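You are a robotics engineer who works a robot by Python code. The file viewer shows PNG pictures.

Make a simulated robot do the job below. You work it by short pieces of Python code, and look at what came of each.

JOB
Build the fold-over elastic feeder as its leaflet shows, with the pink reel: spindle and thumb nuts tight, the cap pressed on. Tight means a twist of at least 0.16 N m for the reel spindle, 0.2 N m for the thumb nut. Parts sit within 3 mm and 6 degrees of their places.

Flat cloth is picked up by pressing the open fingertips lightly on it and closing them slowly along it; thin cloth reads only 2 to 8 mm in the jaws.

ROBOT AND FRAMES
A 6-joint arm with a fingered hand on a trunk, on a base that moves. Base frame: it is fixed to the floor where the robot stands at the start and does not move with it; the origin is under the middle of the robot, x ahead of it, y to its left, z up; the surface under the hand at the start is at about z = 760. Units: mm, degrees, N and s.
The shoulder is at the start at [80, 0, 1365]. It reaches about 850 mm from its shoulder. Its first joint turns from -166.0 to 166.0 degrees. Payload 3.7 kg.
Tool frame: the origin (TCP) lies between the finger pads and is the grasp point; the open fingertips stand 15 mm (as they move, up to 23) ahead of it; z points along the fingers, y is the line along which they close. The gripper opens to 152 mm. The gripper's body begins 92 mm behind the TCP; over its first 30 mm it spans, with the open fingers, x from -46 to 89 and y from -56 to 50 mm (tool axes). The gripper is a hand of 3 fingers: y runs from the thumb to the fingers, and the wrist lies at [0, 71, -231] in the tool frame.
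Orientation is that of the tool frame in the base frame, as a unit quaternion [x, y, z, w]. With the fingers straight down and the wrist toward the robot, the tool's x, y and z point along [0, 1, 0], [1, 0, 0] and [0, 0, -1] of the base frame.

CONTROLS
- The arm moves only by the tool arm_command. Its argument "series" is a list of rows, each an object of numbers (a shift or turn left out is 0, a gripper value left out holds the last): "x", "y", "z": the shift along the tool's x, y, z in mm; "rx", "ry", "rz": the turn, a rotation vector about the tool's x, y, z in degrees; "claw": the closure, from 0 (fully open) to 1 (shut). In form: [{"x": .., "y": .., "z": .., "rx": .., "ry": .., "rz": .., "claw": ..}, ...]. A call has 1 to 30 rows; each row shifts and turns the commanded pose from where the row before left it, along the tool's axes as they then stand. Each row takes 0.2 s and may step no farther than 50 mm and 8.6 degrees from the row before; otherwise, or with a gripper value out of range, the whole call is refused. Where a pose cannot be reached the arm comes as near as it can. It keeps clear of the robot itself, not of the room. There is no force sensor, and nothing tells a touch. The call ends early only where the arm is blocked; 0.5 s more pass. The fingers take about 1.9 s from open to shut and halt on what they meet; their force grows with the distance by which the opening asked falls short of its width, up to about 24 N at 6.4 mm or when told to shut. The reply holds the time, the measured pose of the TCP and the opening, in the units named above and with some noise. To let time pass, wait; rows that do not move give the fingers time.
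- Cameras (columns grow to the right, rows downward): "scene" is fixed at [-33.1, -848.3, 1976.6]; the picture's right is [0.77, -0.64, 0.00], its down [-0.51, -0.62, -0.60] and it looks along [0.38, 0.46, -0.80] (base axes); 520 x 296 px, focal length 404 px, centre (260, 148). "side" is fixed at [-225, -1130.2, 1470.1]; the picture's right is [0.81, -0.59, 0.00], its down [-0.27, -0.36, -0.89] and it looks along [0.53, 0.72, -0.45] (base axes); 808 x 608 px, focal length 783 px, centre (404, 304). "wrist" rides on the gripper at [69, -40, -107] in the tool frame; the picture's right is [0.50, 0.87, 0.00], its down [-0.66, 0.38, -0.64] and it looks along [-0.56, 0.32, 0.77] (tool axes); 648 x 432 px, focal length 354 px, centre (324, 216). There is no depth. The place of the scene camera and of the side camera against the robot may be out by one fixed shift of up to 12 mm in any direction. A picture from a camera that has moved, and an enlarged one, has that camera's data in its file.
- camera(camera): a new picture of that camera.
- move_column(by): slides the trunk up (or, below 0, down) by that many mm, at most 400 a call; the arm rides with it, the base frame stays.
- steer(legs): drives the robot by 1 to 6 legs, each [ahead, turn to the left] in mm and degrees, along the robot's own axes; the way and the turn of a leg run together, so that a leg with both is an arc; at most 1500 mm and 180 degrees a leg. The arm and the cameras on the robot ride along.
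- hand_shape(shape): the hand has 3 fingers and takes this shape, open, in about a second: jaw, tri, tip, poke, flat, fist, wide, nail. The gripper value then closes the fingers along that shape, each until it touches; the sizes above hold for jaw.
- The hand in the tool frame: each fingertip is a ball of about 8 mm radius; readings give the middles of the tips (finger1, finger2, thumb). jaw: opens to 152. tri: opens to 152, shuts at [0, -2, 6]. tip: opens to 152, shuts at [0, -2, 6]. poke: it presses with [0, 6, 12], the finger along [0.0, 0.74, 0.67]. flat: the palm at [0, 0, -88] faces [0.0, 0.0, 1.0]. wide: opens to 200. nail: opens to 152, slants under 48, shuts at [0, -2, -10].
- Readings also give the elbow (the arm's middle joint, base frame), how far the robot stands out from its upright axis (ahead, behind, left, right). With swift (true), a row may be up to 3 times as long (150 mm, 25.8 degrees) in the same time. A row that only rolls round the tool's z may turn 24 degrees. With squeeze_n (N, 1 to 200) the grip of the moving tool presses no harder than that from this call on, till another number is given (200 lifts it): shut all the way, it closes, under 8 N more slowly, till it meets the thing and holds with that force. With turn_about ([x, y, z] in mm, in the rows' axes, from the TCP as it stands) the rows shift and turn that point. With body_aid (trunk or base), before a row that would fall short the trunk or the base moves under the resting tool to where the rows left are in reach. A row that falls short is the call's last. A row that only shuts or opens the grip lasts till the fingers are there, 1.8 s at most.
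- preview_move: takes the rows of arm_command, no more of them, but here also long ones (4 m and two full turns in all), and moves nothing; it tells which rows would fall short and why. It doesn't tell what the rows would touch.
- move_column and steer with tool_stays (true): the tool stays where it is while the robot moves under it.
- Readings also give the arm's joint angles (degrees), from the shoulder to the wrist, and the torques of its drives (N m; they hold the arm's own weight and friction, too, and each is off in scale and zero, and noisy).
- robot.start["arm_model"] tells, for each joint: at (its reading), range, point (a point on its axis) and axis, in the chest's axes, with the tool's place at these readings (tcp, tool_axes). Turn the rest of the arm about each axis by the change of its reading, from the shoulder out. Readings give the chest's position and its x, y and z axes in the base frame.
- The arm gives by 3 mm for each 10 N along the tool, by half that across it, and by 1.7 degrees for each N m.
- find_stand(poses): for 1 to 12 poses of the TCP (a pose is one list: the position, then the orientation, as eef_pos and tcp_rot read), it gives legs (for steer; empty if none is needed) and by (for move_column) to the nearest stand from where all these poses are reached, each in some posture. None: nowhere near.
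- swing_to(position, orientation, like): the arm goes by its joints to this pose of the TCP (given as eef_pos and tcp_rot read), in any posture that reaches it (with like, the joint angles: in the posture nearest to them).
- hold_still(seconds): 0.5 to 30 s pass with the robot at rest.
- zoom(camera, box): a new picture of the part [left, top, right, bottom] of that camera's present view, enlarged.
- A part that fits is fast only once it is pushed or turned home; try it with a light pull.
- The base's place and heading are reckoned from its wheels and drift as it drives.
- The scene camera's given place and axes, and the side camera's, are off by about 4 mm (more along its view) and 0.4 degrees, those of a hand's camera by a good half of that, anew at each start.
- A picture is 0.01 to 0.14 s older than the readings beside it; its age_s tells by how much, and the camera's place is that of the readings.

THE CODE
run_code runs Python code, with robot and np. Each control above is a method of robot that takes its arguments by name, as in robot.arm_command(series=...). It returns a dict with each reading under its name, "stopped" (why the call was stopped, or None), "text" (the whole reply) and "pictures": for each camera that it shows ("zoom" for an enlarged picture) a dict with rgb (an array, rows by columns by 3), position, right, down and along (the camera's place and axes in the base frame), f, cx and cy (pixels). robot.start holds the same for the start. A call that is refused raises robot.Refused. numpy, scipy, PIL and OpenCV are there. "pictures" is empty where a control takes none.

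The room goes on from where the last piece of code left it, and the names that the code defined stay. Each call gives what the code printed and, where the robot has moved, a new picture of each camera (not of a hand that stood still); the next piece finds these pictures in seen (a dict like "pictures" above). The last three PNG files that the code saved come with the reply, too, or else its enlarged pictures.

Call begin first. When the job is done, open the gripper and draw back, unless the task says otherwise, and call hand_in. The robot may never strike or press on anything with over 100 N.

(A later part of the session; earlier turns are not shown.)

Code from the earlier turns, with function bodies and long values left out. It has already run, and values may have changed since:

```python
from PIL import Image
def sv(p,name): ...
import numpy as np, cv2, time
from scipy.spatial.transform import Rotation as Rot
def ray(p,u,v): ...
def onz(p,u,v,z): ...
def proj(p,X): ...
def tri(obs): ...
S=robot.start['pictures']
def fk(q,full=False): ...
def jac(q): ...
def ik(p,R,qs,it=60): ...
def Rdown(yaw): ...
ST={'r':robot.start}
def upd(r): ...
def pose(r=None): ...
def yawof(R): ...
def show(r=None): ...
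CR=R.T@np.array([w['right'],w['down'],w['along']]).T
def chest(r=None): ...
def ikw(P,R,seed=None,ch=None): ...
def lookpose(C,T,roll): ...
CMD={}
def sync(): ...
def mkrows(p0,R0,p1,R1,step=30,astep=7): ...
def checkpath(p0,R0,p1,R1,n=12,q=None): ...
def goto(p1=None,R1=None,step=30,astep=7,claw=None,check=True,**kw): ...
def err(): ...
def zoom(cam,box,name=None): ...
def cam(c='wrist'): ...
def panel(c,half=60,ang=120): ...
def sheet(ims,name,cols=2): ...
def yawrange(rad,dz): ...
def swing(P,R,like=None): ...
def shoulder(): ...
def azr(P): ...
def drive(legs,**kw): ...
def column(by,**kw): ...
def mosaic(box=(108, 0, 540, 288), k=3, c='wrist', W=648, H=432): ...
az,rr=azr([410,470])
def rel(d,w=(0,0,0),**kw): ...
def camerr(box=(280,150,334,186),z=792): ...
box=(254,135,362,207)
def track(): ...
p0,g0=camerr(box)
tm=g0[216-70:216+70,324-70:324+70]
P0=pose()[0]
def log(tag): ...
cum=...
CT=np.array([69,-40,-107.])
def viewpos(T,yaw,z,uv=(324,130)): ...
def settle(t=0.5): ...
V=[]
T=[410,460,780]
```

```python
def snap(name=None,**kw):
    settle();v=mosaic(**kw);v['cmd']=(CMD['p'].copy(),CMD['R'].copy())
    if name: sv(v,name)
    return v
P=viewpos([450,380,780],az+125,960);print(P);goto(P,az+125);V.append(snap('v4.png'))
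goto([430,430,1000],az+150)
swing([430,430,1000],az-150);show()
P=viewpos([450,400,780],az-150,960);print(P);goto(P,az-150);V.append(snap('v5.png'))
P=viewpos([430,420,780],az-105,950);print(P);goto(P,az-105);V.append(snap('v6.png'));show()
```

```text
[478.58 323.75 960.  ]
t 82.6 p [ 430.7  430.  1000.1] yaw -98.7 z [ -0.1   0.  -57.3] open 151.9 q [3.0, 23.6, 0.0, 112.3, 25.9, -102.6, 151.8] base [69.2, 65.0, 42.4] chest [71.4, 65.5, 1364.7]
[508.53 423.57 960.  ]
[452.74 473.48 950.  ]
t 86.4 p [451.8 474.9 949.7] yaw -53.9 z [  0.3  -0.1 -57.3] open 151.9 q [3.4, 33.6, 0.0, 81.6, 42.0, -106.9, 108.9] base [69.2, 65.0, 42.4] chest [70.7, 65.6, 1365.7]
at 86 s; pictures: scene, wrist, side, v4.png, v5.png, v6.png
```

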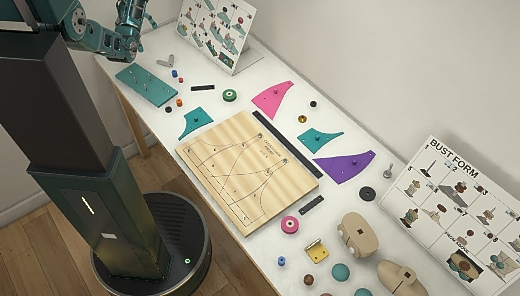

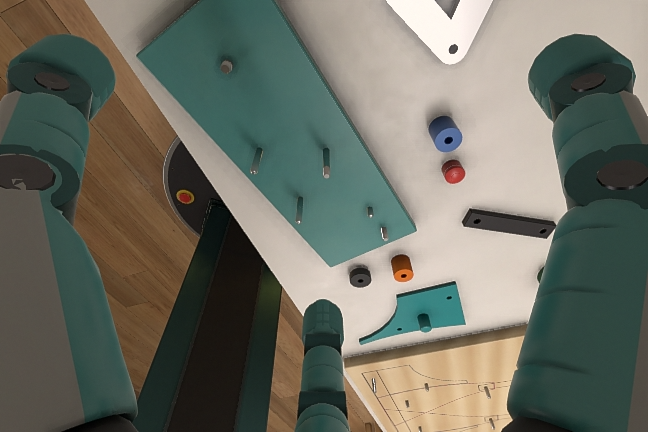

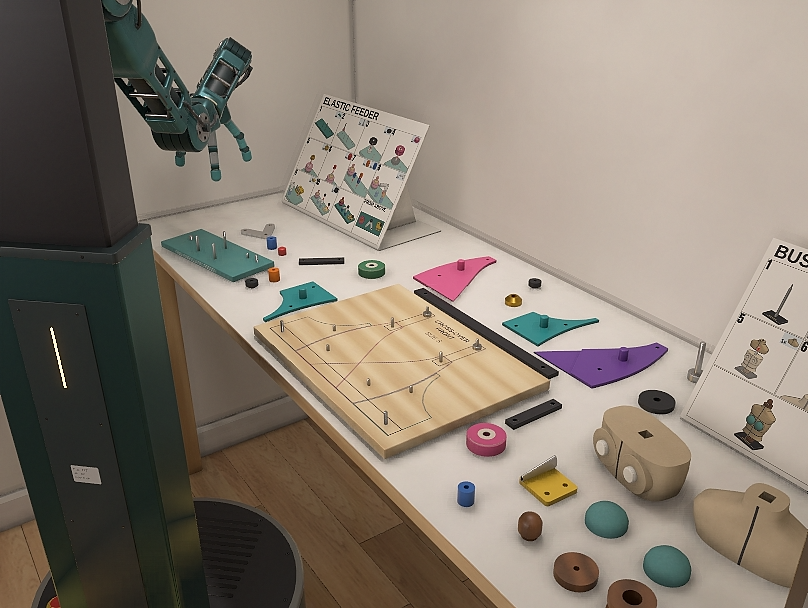

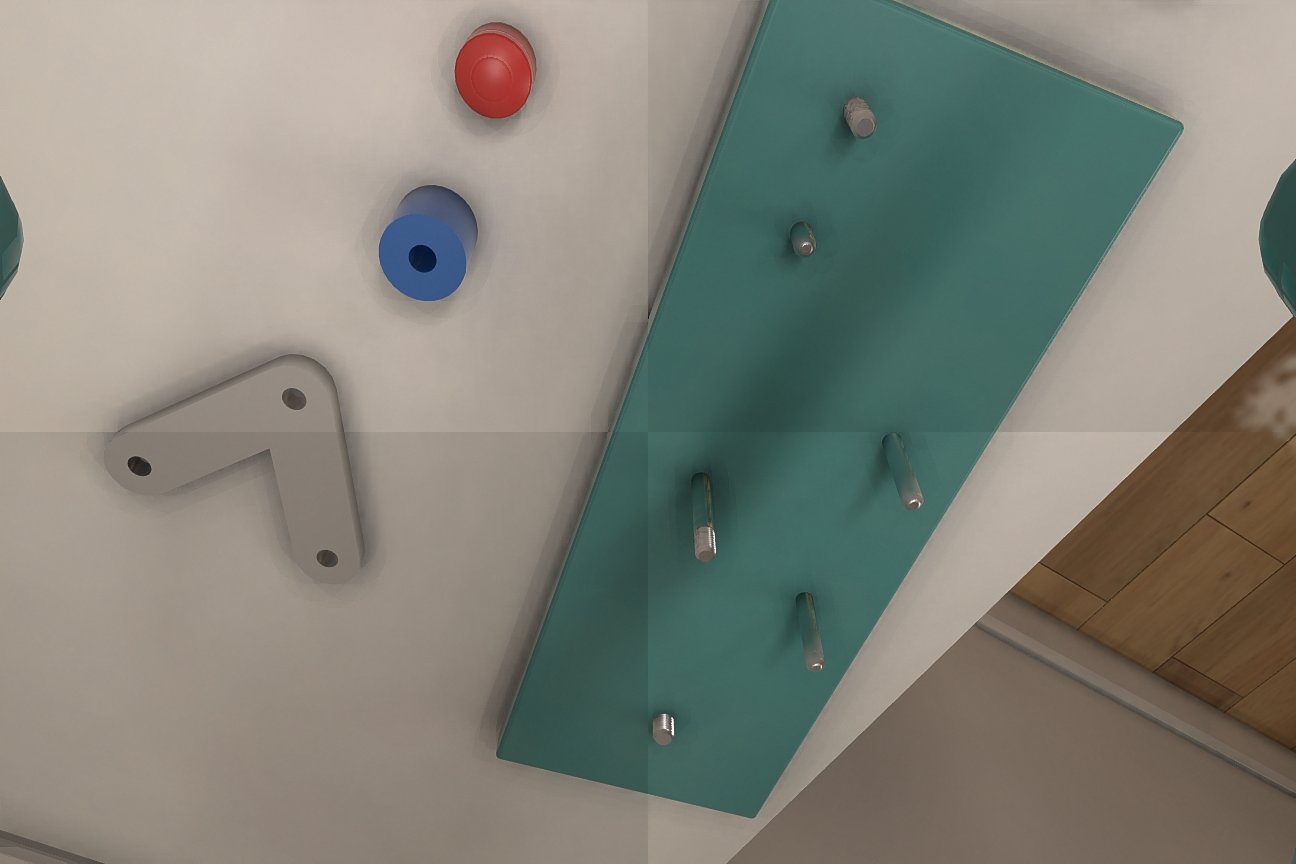

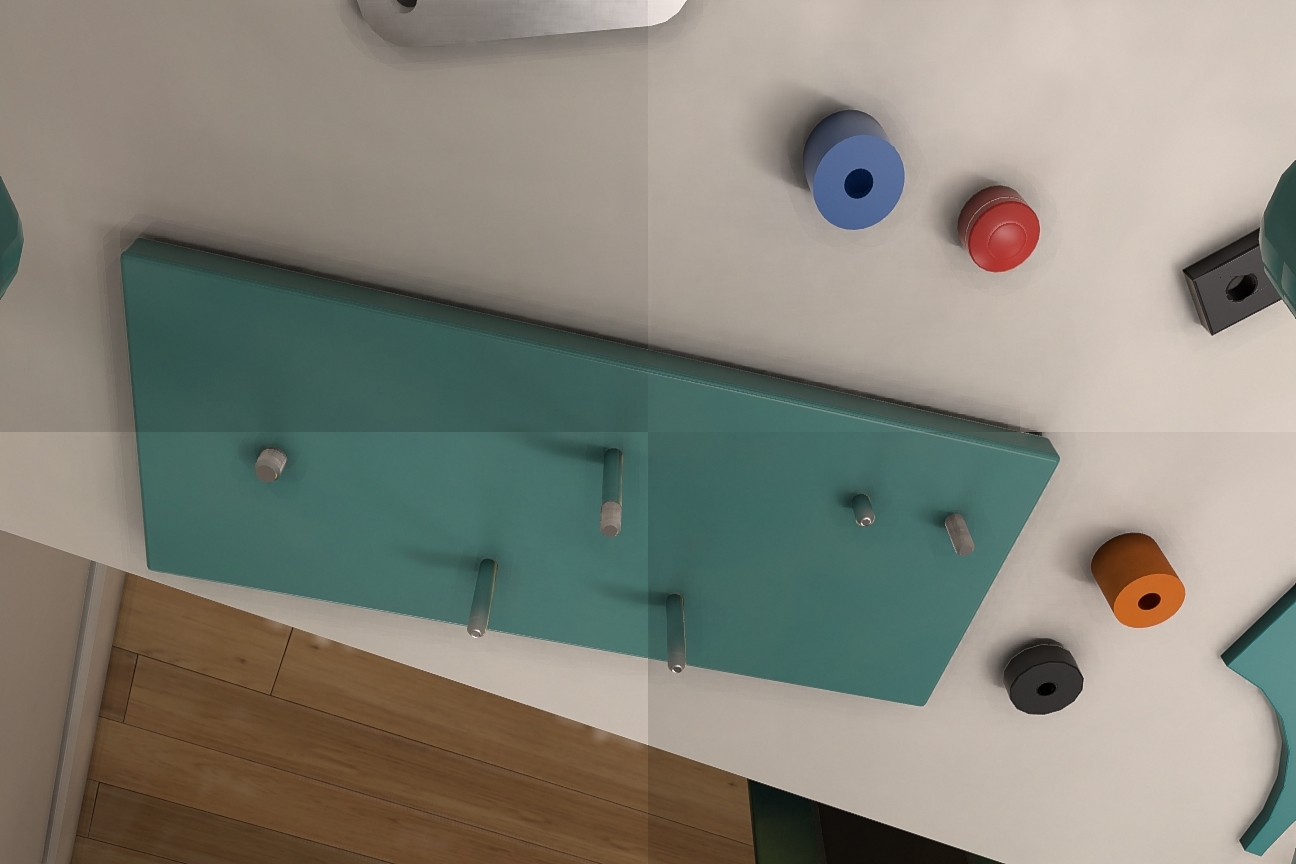

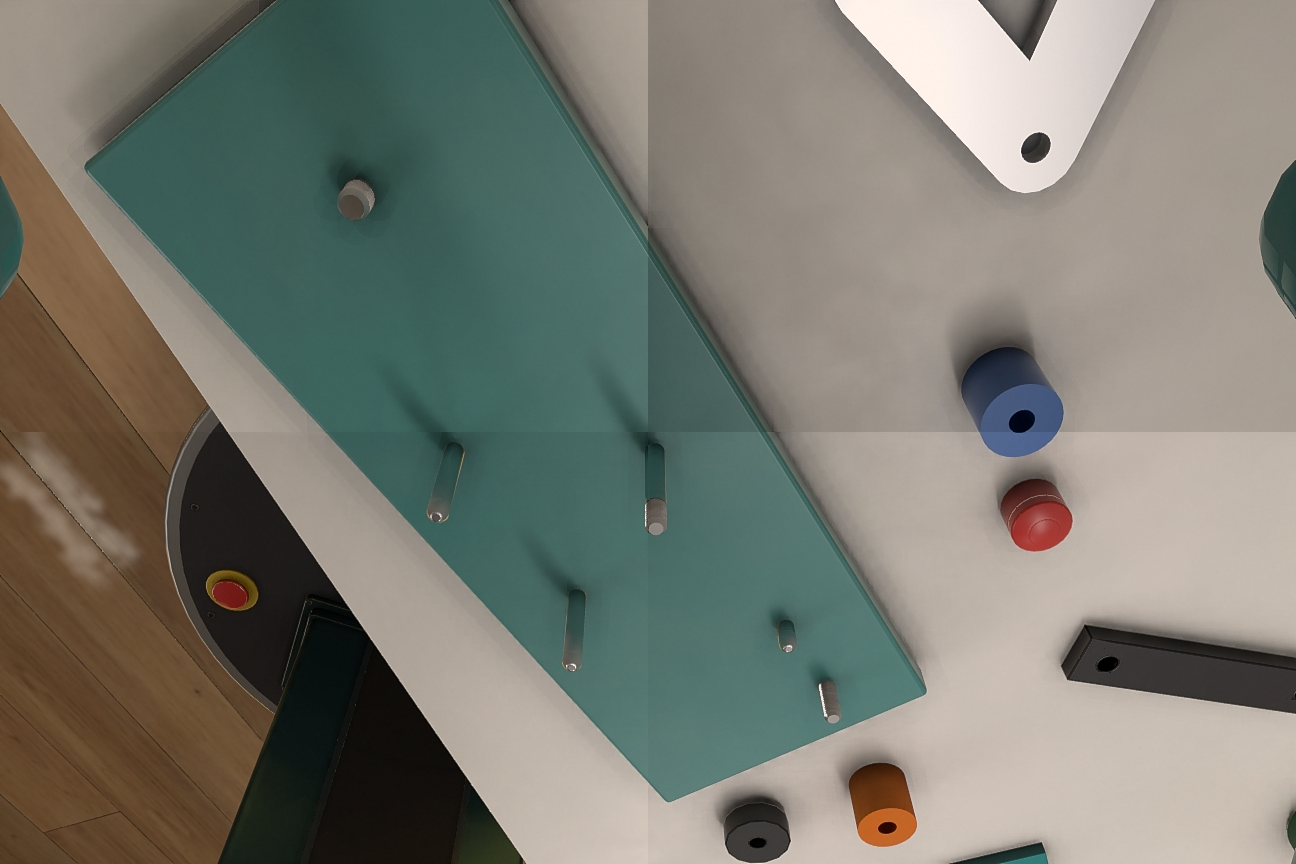

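```python
from scipy.optimize import least_squares
OBS=[dict(S=(552,527),A=(830,534),B=(1080,410),M=(868,314),F1=(1194,51),c1=(317,432),c2=(548,682)),
dict(S=(663,550),A=(866,405),B=(1008,119),M=(712,209),c1=(453,592),c2=(781,671),L0=(144,42),L1=(213,302)),
dict(S=(755,521),A=(815,295),M=(542,222),c1=(612,646),c2=(958,571),L0=(135,357),L1=(297,515),L2=(83,517),blue=(66,93)),
dict(S=(664,737),A=(817,666),B=(914,504),M=(706,553),F1=(805,247),F2=(863,126),c1=(497,756),c2=(754,818),c3=(1184,126),L0=(294,398),L1=(327,558),L2=(139,466),blue=(422,258),cap=(492,74)),
dict(S=(266,472),A=(476,632),B=(677,667),M=(610,528),F1=(866,521),F2=(964,548),c1=(121,256),c2=(148,569),c3=(923,706),c4=(1060,460),blue=(858,183),orange=(1149,601),nut=(1046,688),cap=(1007,240)),
dict(S=(352,206),A=(437,516),B=(572,665),M=(656,526),F1=(789,647),F2=(833,717),c2=(85,168),c3=(668,802),c4=(927,692),L0=(1035,147),blue=(1021,421),orange=(887,827),nut=(757,843),cap=(1043,531))]
def camR(v): return Rot.from_matrix(np.array([v['right'],v['down'],v['along']]).T).as_matrix()
for v in V:
    p,R=v['pose']; print(R.T@(v['position']-p), np.degrees(Rot.from_matrix((R@CR).T@camR(v)).as_rotvec()))
def fixcam(v,m,d=np.zeros(6)):
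    Rc=camR(v); Rt=Rc@CR.T
    pos=0.5*(np.array(v['position'])+v['pose'][0]+Rt@CT)
    Rn=Rot.from_rotvec(np.radians(d[3:])).as_matrix()@Rc@Rot.from_rotvec(np.radians(m[3:6])).as_matrix()
    o=dict(v);o.update(position=pos+Rt@m[:3]+d[:3],right=Rn[:,0],down=Rn[:,1],along=Rn[:,2]);return o
def bundle(V,OBS,m0=None,sig=1.0,free=True):
    names=sorted({k for o in OBS for k in o if sum(k in oo for oo in OBS)>1})
    X0=np.array([tri([(v,*o[k]) for v,o in zip(V,OBS) if k in o])[0] for k in names])
    m0=np.zeros(6) if m0 is None else m0
    def res(x):
        m=x[:6];D=x[6:6+6*len(V)].reshape(-1,6);X=x[6+6*len(V):].reshape(-1,3);out=[(m-m0)/np.array([2.5]*3+[.3]*3)*(1 if free else 100),(D/np.array([.5]*3+[.06]*3)).ravel()]
        for v,o,d in zip(V,OBS,D):
            c=fixcam(v,m,d)
            for k,uv in o.items():
                if k in names: out.append((proj(c,X[names.index(k)])-uv)/sig)
        return np.concatenate(out)
    s=least_squares(res,np.r_[m0,np.zeros(6*len(V)),X0.ravel()],loss='soft_l1')
    x=s.x;cov=np.linalg.inv(s.jac.T@s.jac)
    print('rms',np.sqrt(np.mean(s.fun[6+6*len(V):]**2))*sig,'mount',x[:6],'+-',np.sqrt(np.diag(cov))[:6])
    return x[:6],x[6:6+6*len(V)].reshape(-1,6),dict(zip(names,x[6+6*len(V):].reshape(-1,3)))
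MNT,D,X=bundle(V,OBS);print(D)
for k,x in X.items(): print(k,x)
```

```text
[  69.93  -40.68 -105.47] [ 0.13 -0.14 -0.28]
[  68.75  -40.64 -106.81] [ 0.01 -0.28 -0.11]
[  69.38  -41.27 -107.14] [-0.02 -0.14 -0.17]
[  69.34  -40.48 -105.99] [ 0.1  -0.14 -0.21]
[  68.75  -39.52 -106.87] [ 0.1  -0.21 -0.15]
[  69.81  -38.97 -106.02] [ 0.24 -0.19 -0.2 ]
rms 0.4449122197629217 mount [ 0.   -0.02 -0.01 -0.23  0.17 -0.12] +- [0.86 0.77 2.5  0.1  0.18 0.2 ]
[[ 0.5   0.05  0.05  0.   -0.02 -0.01]
 [-0.19  0.19 -0.28 -0.01  0.01  0.  ]
 [ 0.11 -0.13 -0.27 -0.   -0.01 -0.01]
 [-0.21 -0.06 -0.07 -0.    0.01  0.02]
 [-0.17 -0.04  0.12 -0.01  0.02  0.02]
 [ 0.06 -0.01  0.65 -0.    0.01  0.  ]]
A [369.57 425.64 813.94]
B [379.03 362.34 813.8 ]
F1 [437.65 322.75 790.42]
F2 [442.32 291.39 795.33]
L0 [544.74 437.91 770.37]
L1 [518.65 490.98 770.88]
L2 [582.   483.87 770.64]
M [423.78 401.41 818.81]
S [384.97 498.67 787.93]
blue [524.17 372.53 786.67]
c1 [432.59 546.84 778.14]
c2 [325.28 531.28 777.54]
c3 [366.53 256.58 778.53]
c4 [473.57 272.61 779.03]
cap [524.34 325.7  778.43]
nut [389.75 217.78 777.15]
orange [442.35 217.55 787.14]
at 86 s; pictures: none, as the robot has not moved
```

```python
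s40,c40=np.sin(np.radians(40)),np.cos(np.radians(40));s30,c30=.5,np.sqrt(3)/2
CR=np.array([[s30,c30,0],[-c40*c30,c40*s30,-s40],[-s40*c30,s40*s30,c40]]).T; CT=np.array([80*c30,-40,-107.])
MNT,D,X=bundle(V,OBS)
def claw(c,n=1,**kw):
    return upd(robot.arm_command(series=[{'claw':float(c)}]*n,**kw))
CURVE={}
goto([450,400,960],az-105)
for sh in ('jaw','tri','tip','nail'):
    upd(robot.hand_shape(shape=sh)); CURVE[sh]=[]; print(sh); ims=[]
    for c in (0,0.3,0.5,0.6,0.7,0.8,0.85,0.9,1.0):
        claw(c);r=settle(); CURVE[sh].append((c,r['opening'],r['fingertips'])); print(c,r['opening'],r['fingertips'])
        if c in (0.85,):
            z=cam('wrist'); ims.append(Image.fromarray(z['rgb']))
            uv=proj(S['side'],pose()[0]+[-12,14,35]); z=zoom('side',[uv[0]-67,uv[1]-50,uv[0]+67,uv[1]+50]); ims.append(Image.fromarray(z['rgb']).resize((648,488)).crop((0,28,648,460)))
    CURVE[sh+'_im']=ims
    claw(0.5)
sheet(CURVE['jaw_im']+CURVE['tri_im'],'z1.png');sheet(CURVE['tip_im']+CURVE['nail_im'],'z2.png')
```

```text
rms 0.4448392331329407 mount [-0.15  0.15 -0.01 -0.23  0.17 -0.12] +- [0.86 0.77 2.5  0.1  0.18 0.2 ]
Traceback (most recent call last):
  File "code18", line 8, in <module>
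    goto([450,400,960],az-105)
    ~~~~^^^^^^^^^^^^^^^^^^^^^^
  File "code7", line 29, in goto
    if 'would fall short' in t: raise RuntimeError(t)
                                ^^^^^^^^^^^^^^^^^^^^^
RuntimeError: would fall short: row 2 (row 2: joint 5 at its end (1 is at the shoulder); short by 15.0 mm and 0.0 degrees; the last pose is in reach with the trunk moved by 50.0 mm; with body_aid the robot looks for a place from which the rows are in reach)
fingertips at the last pose, as now bent (base frame): [[534.0, 409.0, 954.0], [416.0, 323.0, 954.0], [400.0, 468.0, 954.0]]
at 86 s; pictures: scene, wrist, side
```

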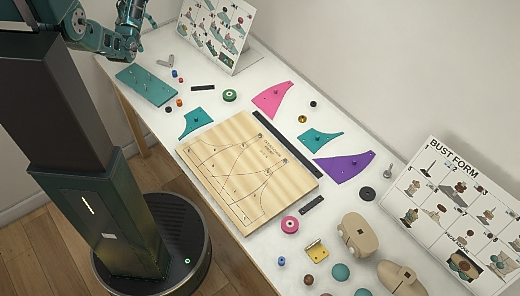

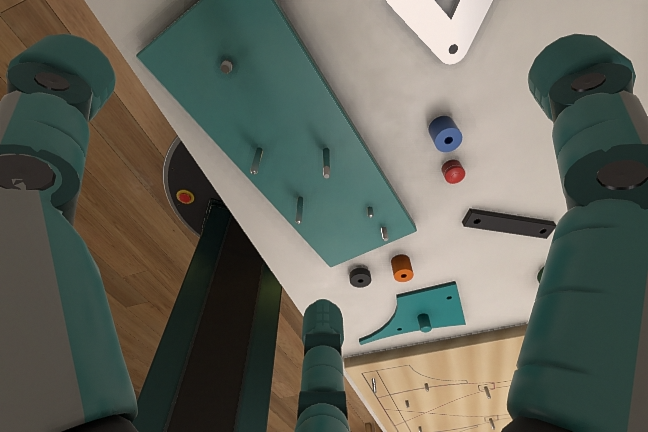

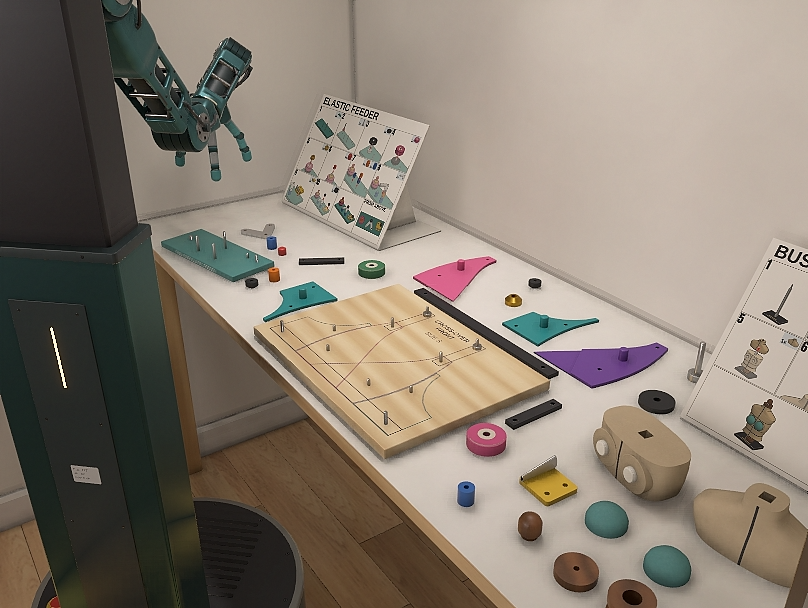

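```python
goto([540,330,950],az-135)
for sh in ('jaw','tri','tip','nail'):
    upd(robot.hand_shape(shape=sh)); CURVE[sh]=[]; print(sh); ims=[]
    for c in (0,0.3,0.5,0.6,0.7,0.8,0.85,0.9,1.0):
        claw(c);r=settle(); CURVE[sh].append((c,r['opening'],r['fingertips'])); print(c,r['opening'],r['fingertips'])
        if c in (0.85,):
            z=cam('wrist'); ims.append(Image.fromarray(z['rgb']))
            uv=proj(S['side'],pose()[0]+[-12,14,45]); z=zoom('side',[uv[0]-67,uv[1]-50,uv[0]+67,uv[1]+50]); ims.append(Image.fromarray(z['rgb']).resize((648,488)).crop((0,28,648,460)))
    CURVE[sh+'_im']=ims
    claw(0.5)
sheet(CURVE['jaw_im']+CURVE['tri_im'],'z1.png');sheet(CURVE['tip_im']+CURVE['nail_im'],'z2.png')
```

```text
jaw
0 151.9 [[72.9, 42.3, 6.1], [-73.3, 42.0, 6.5], [0.0, -83.8, 6.1]]
0.3 108.1 [[53.4, 31.5, 6.6], [-52.9, 31.2, 7.2], [0.5, -62.6, 6.6]]
0.5 75.8 [[40.1, 23.1, 6.7], [-39.5, 23.2, 7.2], [0.6, -45.7, 6.6]]
0.6 60.3 [[33.2, 18.9, 5.2], [-32.5, 19.2, 5.7], [-0.6, -38.3, 6.4]]
0.7 46.0 [[26.5, 14.6, 5.8], [-25.3, 15.4, 5.3], [0.3, -30.2, 6.1]]
0.8 29.8 [[19.8, 12.0, 6.9], [-19.6, 11.3, 6.3], [0.0, -24.3, 5.3]]
0.85 21.9 [[17.6, 9.9, 5.6], [-17.4, 9.7, 5.8], [0.0, -20.3, 5.7]]
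0.9 14.3 [[13.2, 7.9, 5.9], [-14.4, 7.3, 6.8], [-0.2, -16.3, 6.1]]
1.0 0.1 [[5.1, 2.7, 5.9], [-6.5, 3.4, 4.9], [0.4, -5.9, 6.1]]
tri
0 151.6 [[72.8, 42.2, 4.8], [-71.2, 41.8, 6.2], [-0.6, -84.0, 7.0]]
0.3 106.3 [[53.3, 30.7, 5.8], [-53.6, 30.7, 6.1], [-0.5, -61.0, 5.1]]
0.5 75.4 [[40.1, 23.9, 5.6], [-39.9, 22.9, 6.1], [0.1, -46.1, 5.6]]
0.6 61.1 [[33.3, 18.0, 5.8], [-33.1, 19.4, 6.3], [-1.0, -39.3, 6.8]]
0.7 45.7 [[26.4, 15.1, 6.4], [-26.2, 14.6, 5.6], [-0.3, -30.8, 6.0]]
0.8 29.6 [[20.2, 11.6, 6.4], [-20.3, 12.7, 6.2], [-0.2, -23.6, 6.5]]
0.85 24.0 [[17.1, 9.4, 6.1], [-17.1, 10.2, 5.4], [0.2, -19.9, 6.1]]
0.9 15.9 [[12.7, 7.9, 5.9], [-12.5, 7.7, 5.4], [-0.5, -15.9, 5.5]]
1.0 0.0 [[6.3, 4.2, 5.3], [-6.1, 2.7, 5.0], [-0.1, -5.9, 5.5]]
tip
0 151.4 [[71.9, 42.4, 6.6], [-72.3, 42.5, 6.2], [-0.5, -84.3, 5.7]]
0.3 104.7 [[52.6, 30.7, 5.8], [-53.4, 31.0, 6.4], [0.3, -61.1, 6.1]]
0.5 75.0 [[39.6, 22.5, 6.5], [-39.9, 23.4, 6.4], [0.2, -45.9, 5.9]]
0.6 60.0 [[32.9, 19.4, 6.1], [-32.5, 19.3, 6.5], [-0.4, -39.1, 6.1]]
0.7 45.3 [[27.8, 15.8, 6.2], [-27.0, 15.2, 5.7], [0.0, -30.2, 5.8]]
0.8 30.0 [[19.9, 12.0, 5.8], [-20.3, 11.6, 5.3], [-0.2, -22.8, 5.9]]
0.85 22.9 [[16.6, 10.2, 6.2], [-17.1, 9.8, 6.6], [0.5, -18.5, 6.0]]
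0.9 14.6 [[13.6, 7.9, 6.3], [-14.3, 8.1, 5.7], [0.1, -15.7, 6.6]]
1.0 0.0 [[5.0, 3.2, 6.2], [-5.0, 3.4, 6.7], [0.1, -6.2, 5.4]]
nail
0 151.7 [[71.7, 42.7, 7.5], [-72.7, 41.9, 6.0], [-0.5, -84.0, 6.8]]
0.3 104.3 [[53.5, 30.8, 5.6], [-53.3, 30.9, 5.1], [0.1, -60.8, 6.1]]
0.5 75.9 [[39.5, 22.8, 6.2], [-39.1, 23.4, 5.4], [-0.6, -46.0, 5.8]]
0.6 60.7 [[32.4, 19.3, -1.0], [-33.1, 19.2, -0.7], [0.4, -38.0, -2.3]]
0.7 46.9 [[27.0, 16.4, -10.2], [-25.7, 15.4, -10.7], [0.0, -30.0, -9.8]]
0.8 29.6 [[19.5, 11.6, -10.3], [-19.4, 11.2, -10.7], [-0.3, -23.1, -10.6]]
0.85 21.9 [[16.5, 10.7, -9.9], [-16.4, 10.4, -9.9], [-0.8, -19.2, -10.5]]
0.9 14.9 [[13.2, 8.1, -9.1], [-13.1, 8.6, -9.8], [-0.2, -16.6, -10.2]]
1.0 0.0 [[6.4, 3.2, -9.6], [-6.0, 2.9, -10.0], [0.1, -6.0, -10.6]]
at 154 s; pictures: scene, wrist, side, z1.png, z2.png
```

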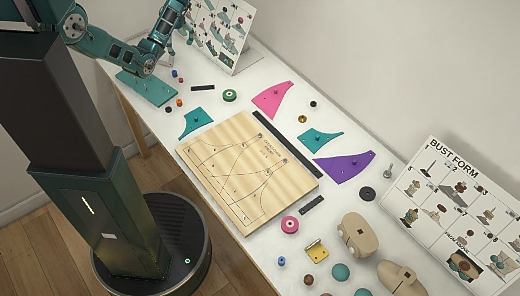

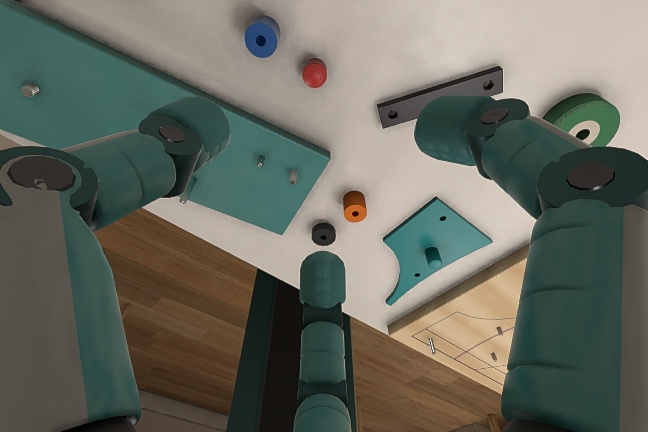

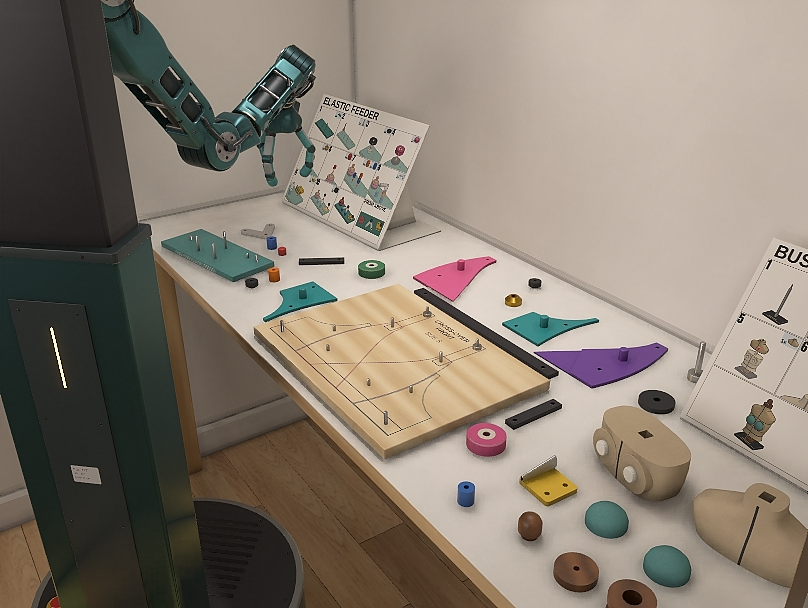

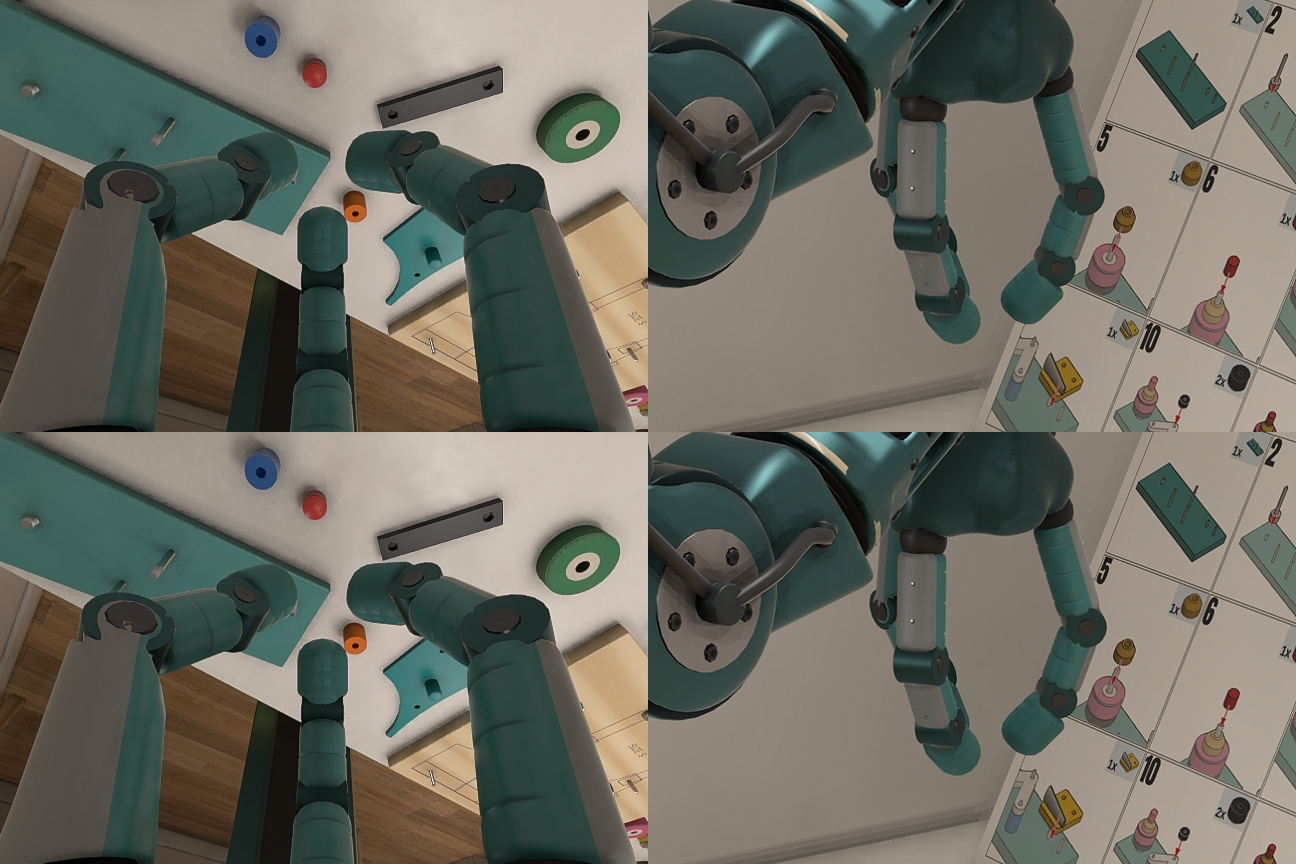

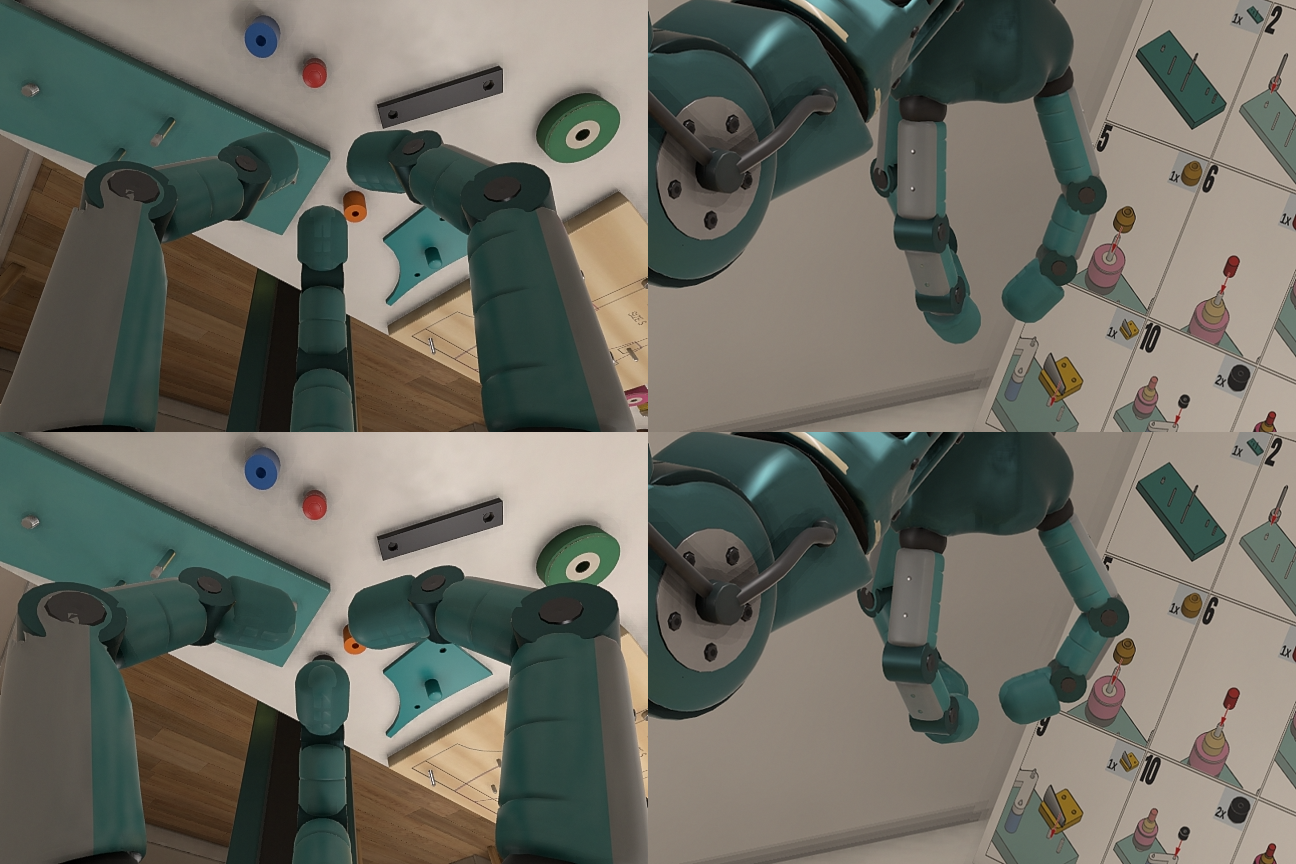

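```python
upd(robot.hand_shape(shape='tri'))
print(ST['r']['text'])
z1=zoom('scene',[0,60,260,296],'z1.png'); z2=zoom('scene',[340,120,520,260],'z2.png'); z3=zoom('side',[620,220,808,480],'z3.png')
Z=[z1,z2,z3]
```

```text
time_s: 155.1
eef_pos: [540.9, 329.1, 949.7]
tcp_rot: [0.998, 0.057, 0.0, 0.0]
opening: 145.0
shape: tri
fingertips: [[72.3, 42.8, 6.8], [-71.5, 42.2, 7.6], [-0.4, -83.0, 8.2]]
joint angles: [24.4, 28.7, 0.0, 90.4, 40.8, -104.9, 117.8]
joint torques: [-1.8, 10.16, 1.23, 4.17, 0.4, 0.18, 0.07]
elbow: [315.1, 182.6, 1083.0]
trunk travel left (down, up): [-726.0, 114.0]
robot x, y, heading: [69.2, 65.0, 42.4]
stands out: [633.0, 268.0, 304.0, 304.0]
chest position: [71.1, 64.7, 1365.0]
chest axes: [[0.735, 0.6781, 0.0], [-0.6781, 0.735, 0.0001], [0.0001, 0.0, 1.0]]
at 155 s; pictures: scene, wrist, side, z1.png, z2.png, z3.png
```

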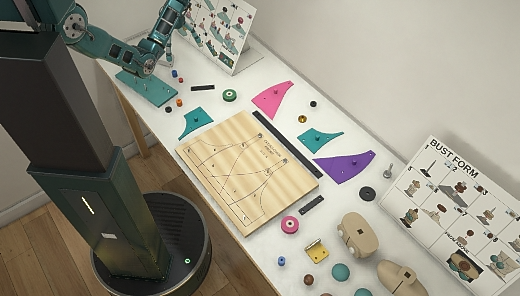

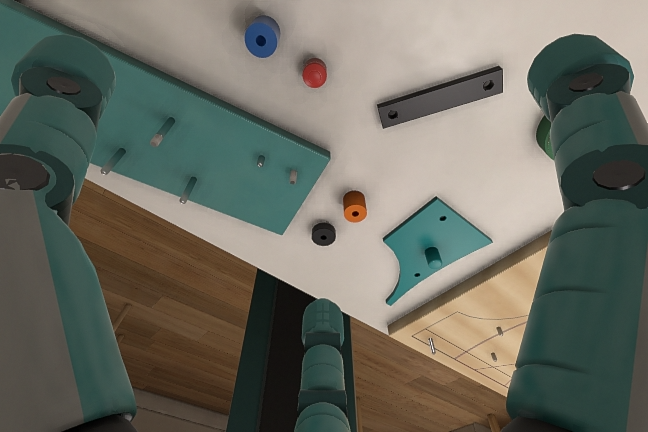

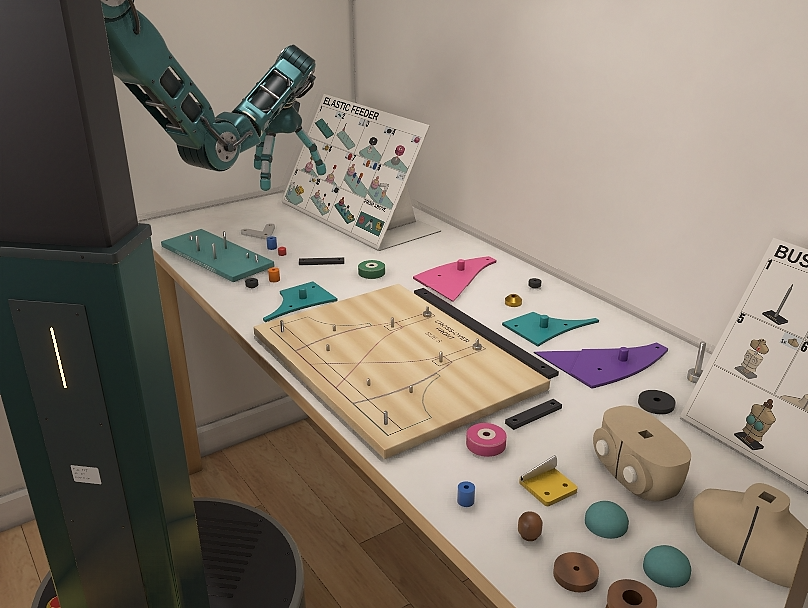

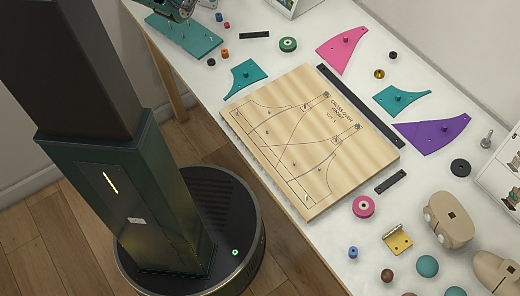

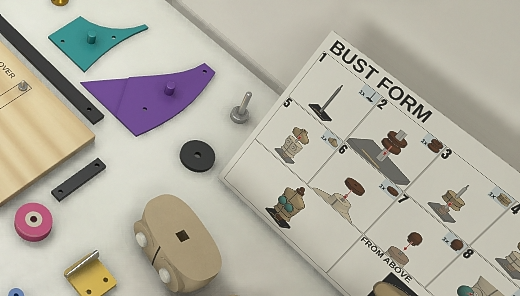

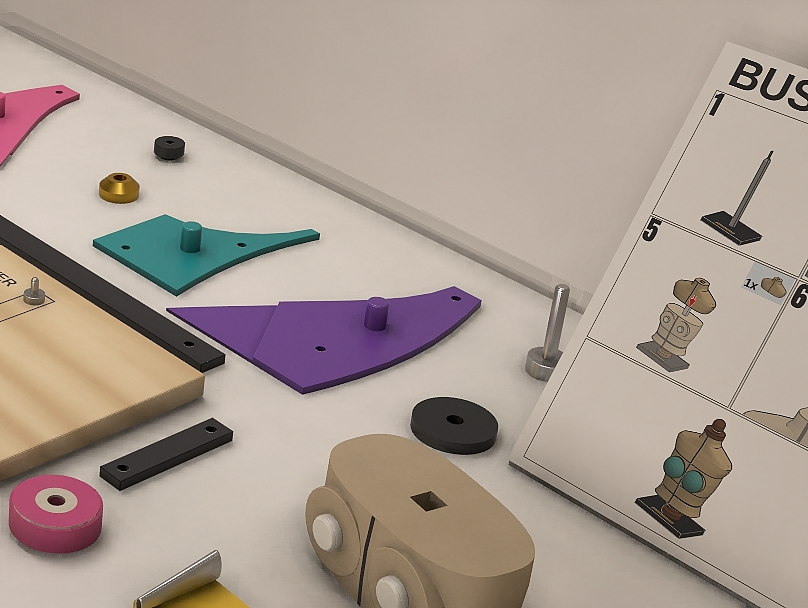

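```python
def torobot(P,b=(69,65,44)):
    h=np.radians(b[2]);d=np.array(P[:2])-b[:2];return np.array([d[0]*np.cos(h)+d[1]*np.sin(h),-d[0]*np.sin(h)+d[1]*np.cos(h),P[2]])
for a,b in [((150,226),(151,111)),((118,256),(131,149))]:
    x,e=tri([(S['side'],*a),(z1,*b)]);print(x,e,torobot(x))
print(torobot(onz(z1,35,138,x[2])))
print('leaf top',tri([(z2,331,30),(z3,727,42)]),'leaf bottom',tri([(z2,218,175),(z3,509,462)]))
print('spindle top',tri([(z2,248,94),(z3,562,287)]),'collar top',tri([(z2,240,113),(z3,547,354)]))
print('disc',tri([(z2,198,155),(z3,455,419)]),'pink',tri([(z2,33,218),(z3,56,499)]))
print('bust top',tri([(z2,182,236),(z3,428,500)]))
```

```text
[ 100.66  -67.83 1063.24] [1.49, 1.49] [ -69.5  -117.54 1063.24]
[  25.89 -131.98 1058.59] [8.17, 8.17] [-167.84 -111.75 1058.59]
[-166.75  113.72 1058.59]
leaf top (array([ 846.03, -586.01, 1035.48]), [1.22, 1.22]) leaf bottom (array([ 704.56, -578.5 ,  770.15]), [0.54, 0.54])
spindle top (array([ 812.29, -527.99,  842.81]), [1.26, 1.26]) collar top (array([ 810.96, -528.55,  789.4 ]), [0.32, 0.32])
disc (array([ 699.96, -536.67,  783.14]), [0.52, 0.52]) pink (array([ 417.38, -453.33,  790.8 ]), [0.96, 0.96])
bust top (array([ 546.73, -626.57,  836.57]), [0.63, 0.63])
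at 155 s; pictures: none, as the robot has not moved
```

```python
def heading(): return ST['r']['robot x, y, heading'][2]
def tuck(z=980,rad=400,rel_=150):
    h=heading(); s=shoulder()
    P=[s[0]+rad*np.cos(np.radians(h)),s[1]+rad*np.sin(np.radians(h)),z]
    return P,h+rel_
claw(0.6)
P,y=tuck(); print(P,y,ikw(P,Rdown(y)))
goto([CMD['p'][0],CMD['p'][1],980])
swing(P,y);show()
drive([[0,-132]])
drive([[400,0]])
```

```text
[np.float64(425.2821362503535), np.float64(388.6689550334894), 980] 192.4 (array([  -5.68,   16.84,    0.  ,  118.68,  -22.59, -100.48, -155.28]), np.float64(0.04291890140338924))
t 164.2 p [425.8 388.  979.4] yaw -167.4 z [ -0.    0.2 -57.3] open 60.7 q [-5.5, 16.5, 0.0, 119.0, -22.3, -100.4, -155.4] base [69.2, 65.0, 42.4] chest [71.2, 64.7, 1365.0]
t 169.8 p [ 143.2 -406.1  979.6] yaw 68.9 z [  0.2  -0.2 -57.3] open 60.7 q [-5.4, 16.5, 0.0, 119.1, -22.3, -100.4, -155.3] base [72.7, 65.9, -81.0] chest [71.0, 64.7, 1365.0]
t 172.8 p [ 212.2 -806.2  978.8] yaw 69.0 z [  0.1  -0.1 -57.3] open 60.7 q [-5.4, 16.5, 0.0, 119.1, -22.3, -100.4, -155.4] base [137.5, -331.0, -80.5] chest [137.1, -333.8, 1366.3]
at 173 s; pictures: scene, wrist, side
```

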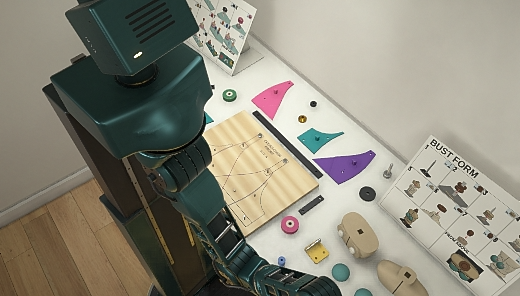

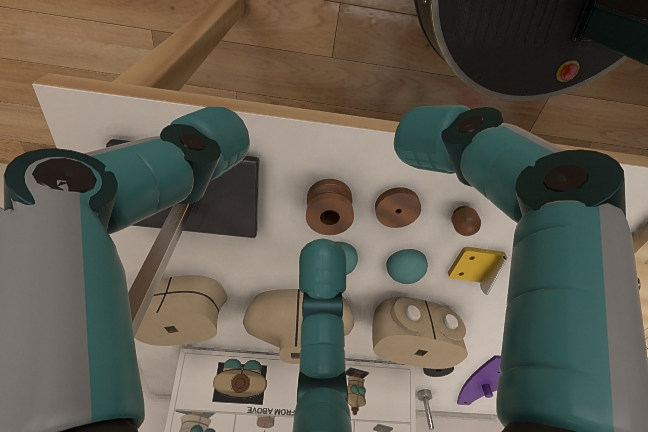

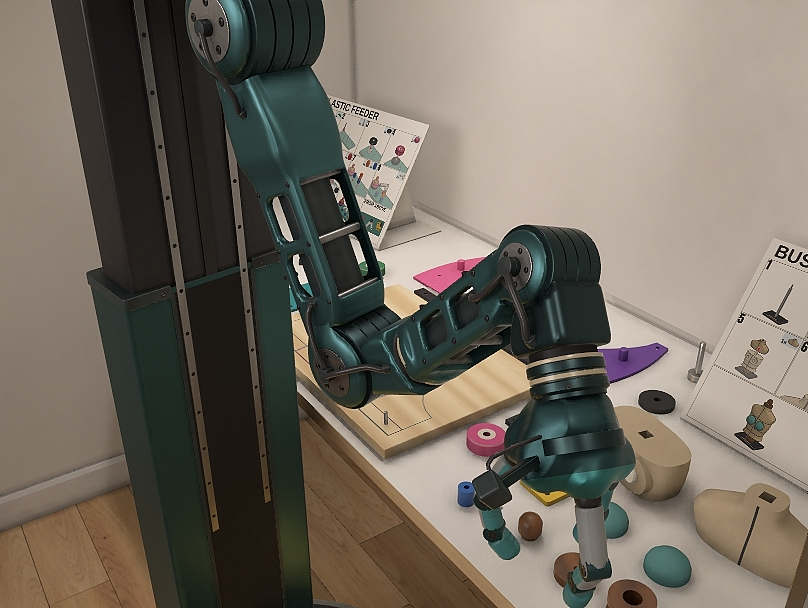

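```python
w=seen['wrist']
print('spindle collar',onz(w,423,394,782),'folder',onz(w,466,265,772), 'edge',onz(w,395,133,762),onz(w,35,84,762))
drive([[0,85]])
```

```text
spindle collar [ 807.21 -516.02  782.  ] folder [ 448.18 -580.39  772.  ] edge [ 283.69 -724.01  762.  ] [  287.96 -1062.01   762.  ]
t 176.7 p [ 615.4 -332.3  979.9] yaw 150.2 z [  0.    0.  -57.3] open 60.7 q [-5.5, 16.5, 0.0, 119.2, -22.4, -100.5, -155.4] base [136.5, -331.1, 0.6] chest [136.8, -333.2, 1366.2]
at 177 s; pictures: scene, wrist, side
```

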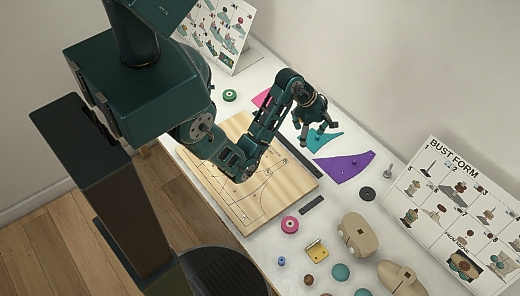

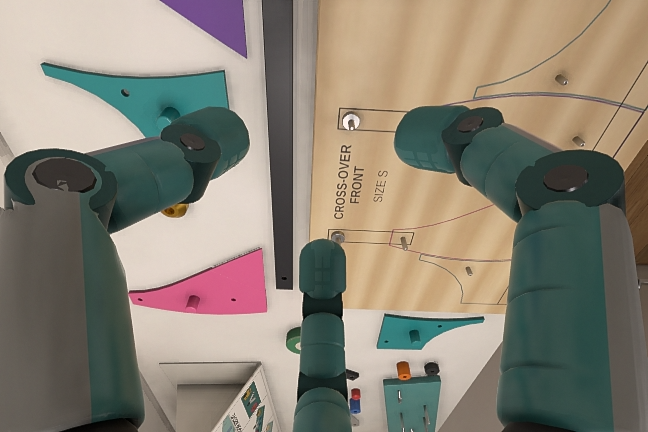

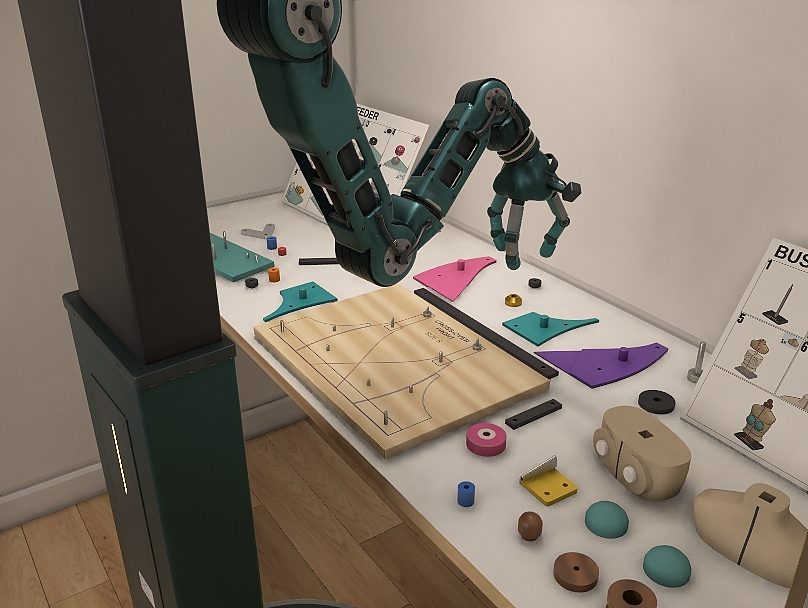

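```python
goto([600,-340,980])
drive([[130,0]])
CMD['R']=Rdown(yawof(CMD['R']))
print(azr([820,-525]))
goto([730,-440,940],100)
W1=snap('z1.png');show()
```

```text
t 179.2 p [ 735.  -338.5  979.6] yaw 150.2 z [ -0.1   0.1 -57.3] open 60.7 q [-4.3, 14.3, 0.0, 122.6, -21.7, -101.4, -156.6] base [272.9, -331.5, 0.3] chest [270.7, -331.5, 1365.1]
(np.float64(-22.475566648416862), np.float64(507.87699528133777))
t 181.6 p [ 729.  -440.5  940. ] yaw 99.9 z [  0.2   0.1 -57.3] open 60.7 q [6.8, 17.1, 0.0, 107.9, -40.0, -106.8, -124.5] base [272.9, -331.5, 0.3] chest [269.7, -332.8, 1365.3]
at 182 s; pictures: scene, wrist, side, z1.png
```

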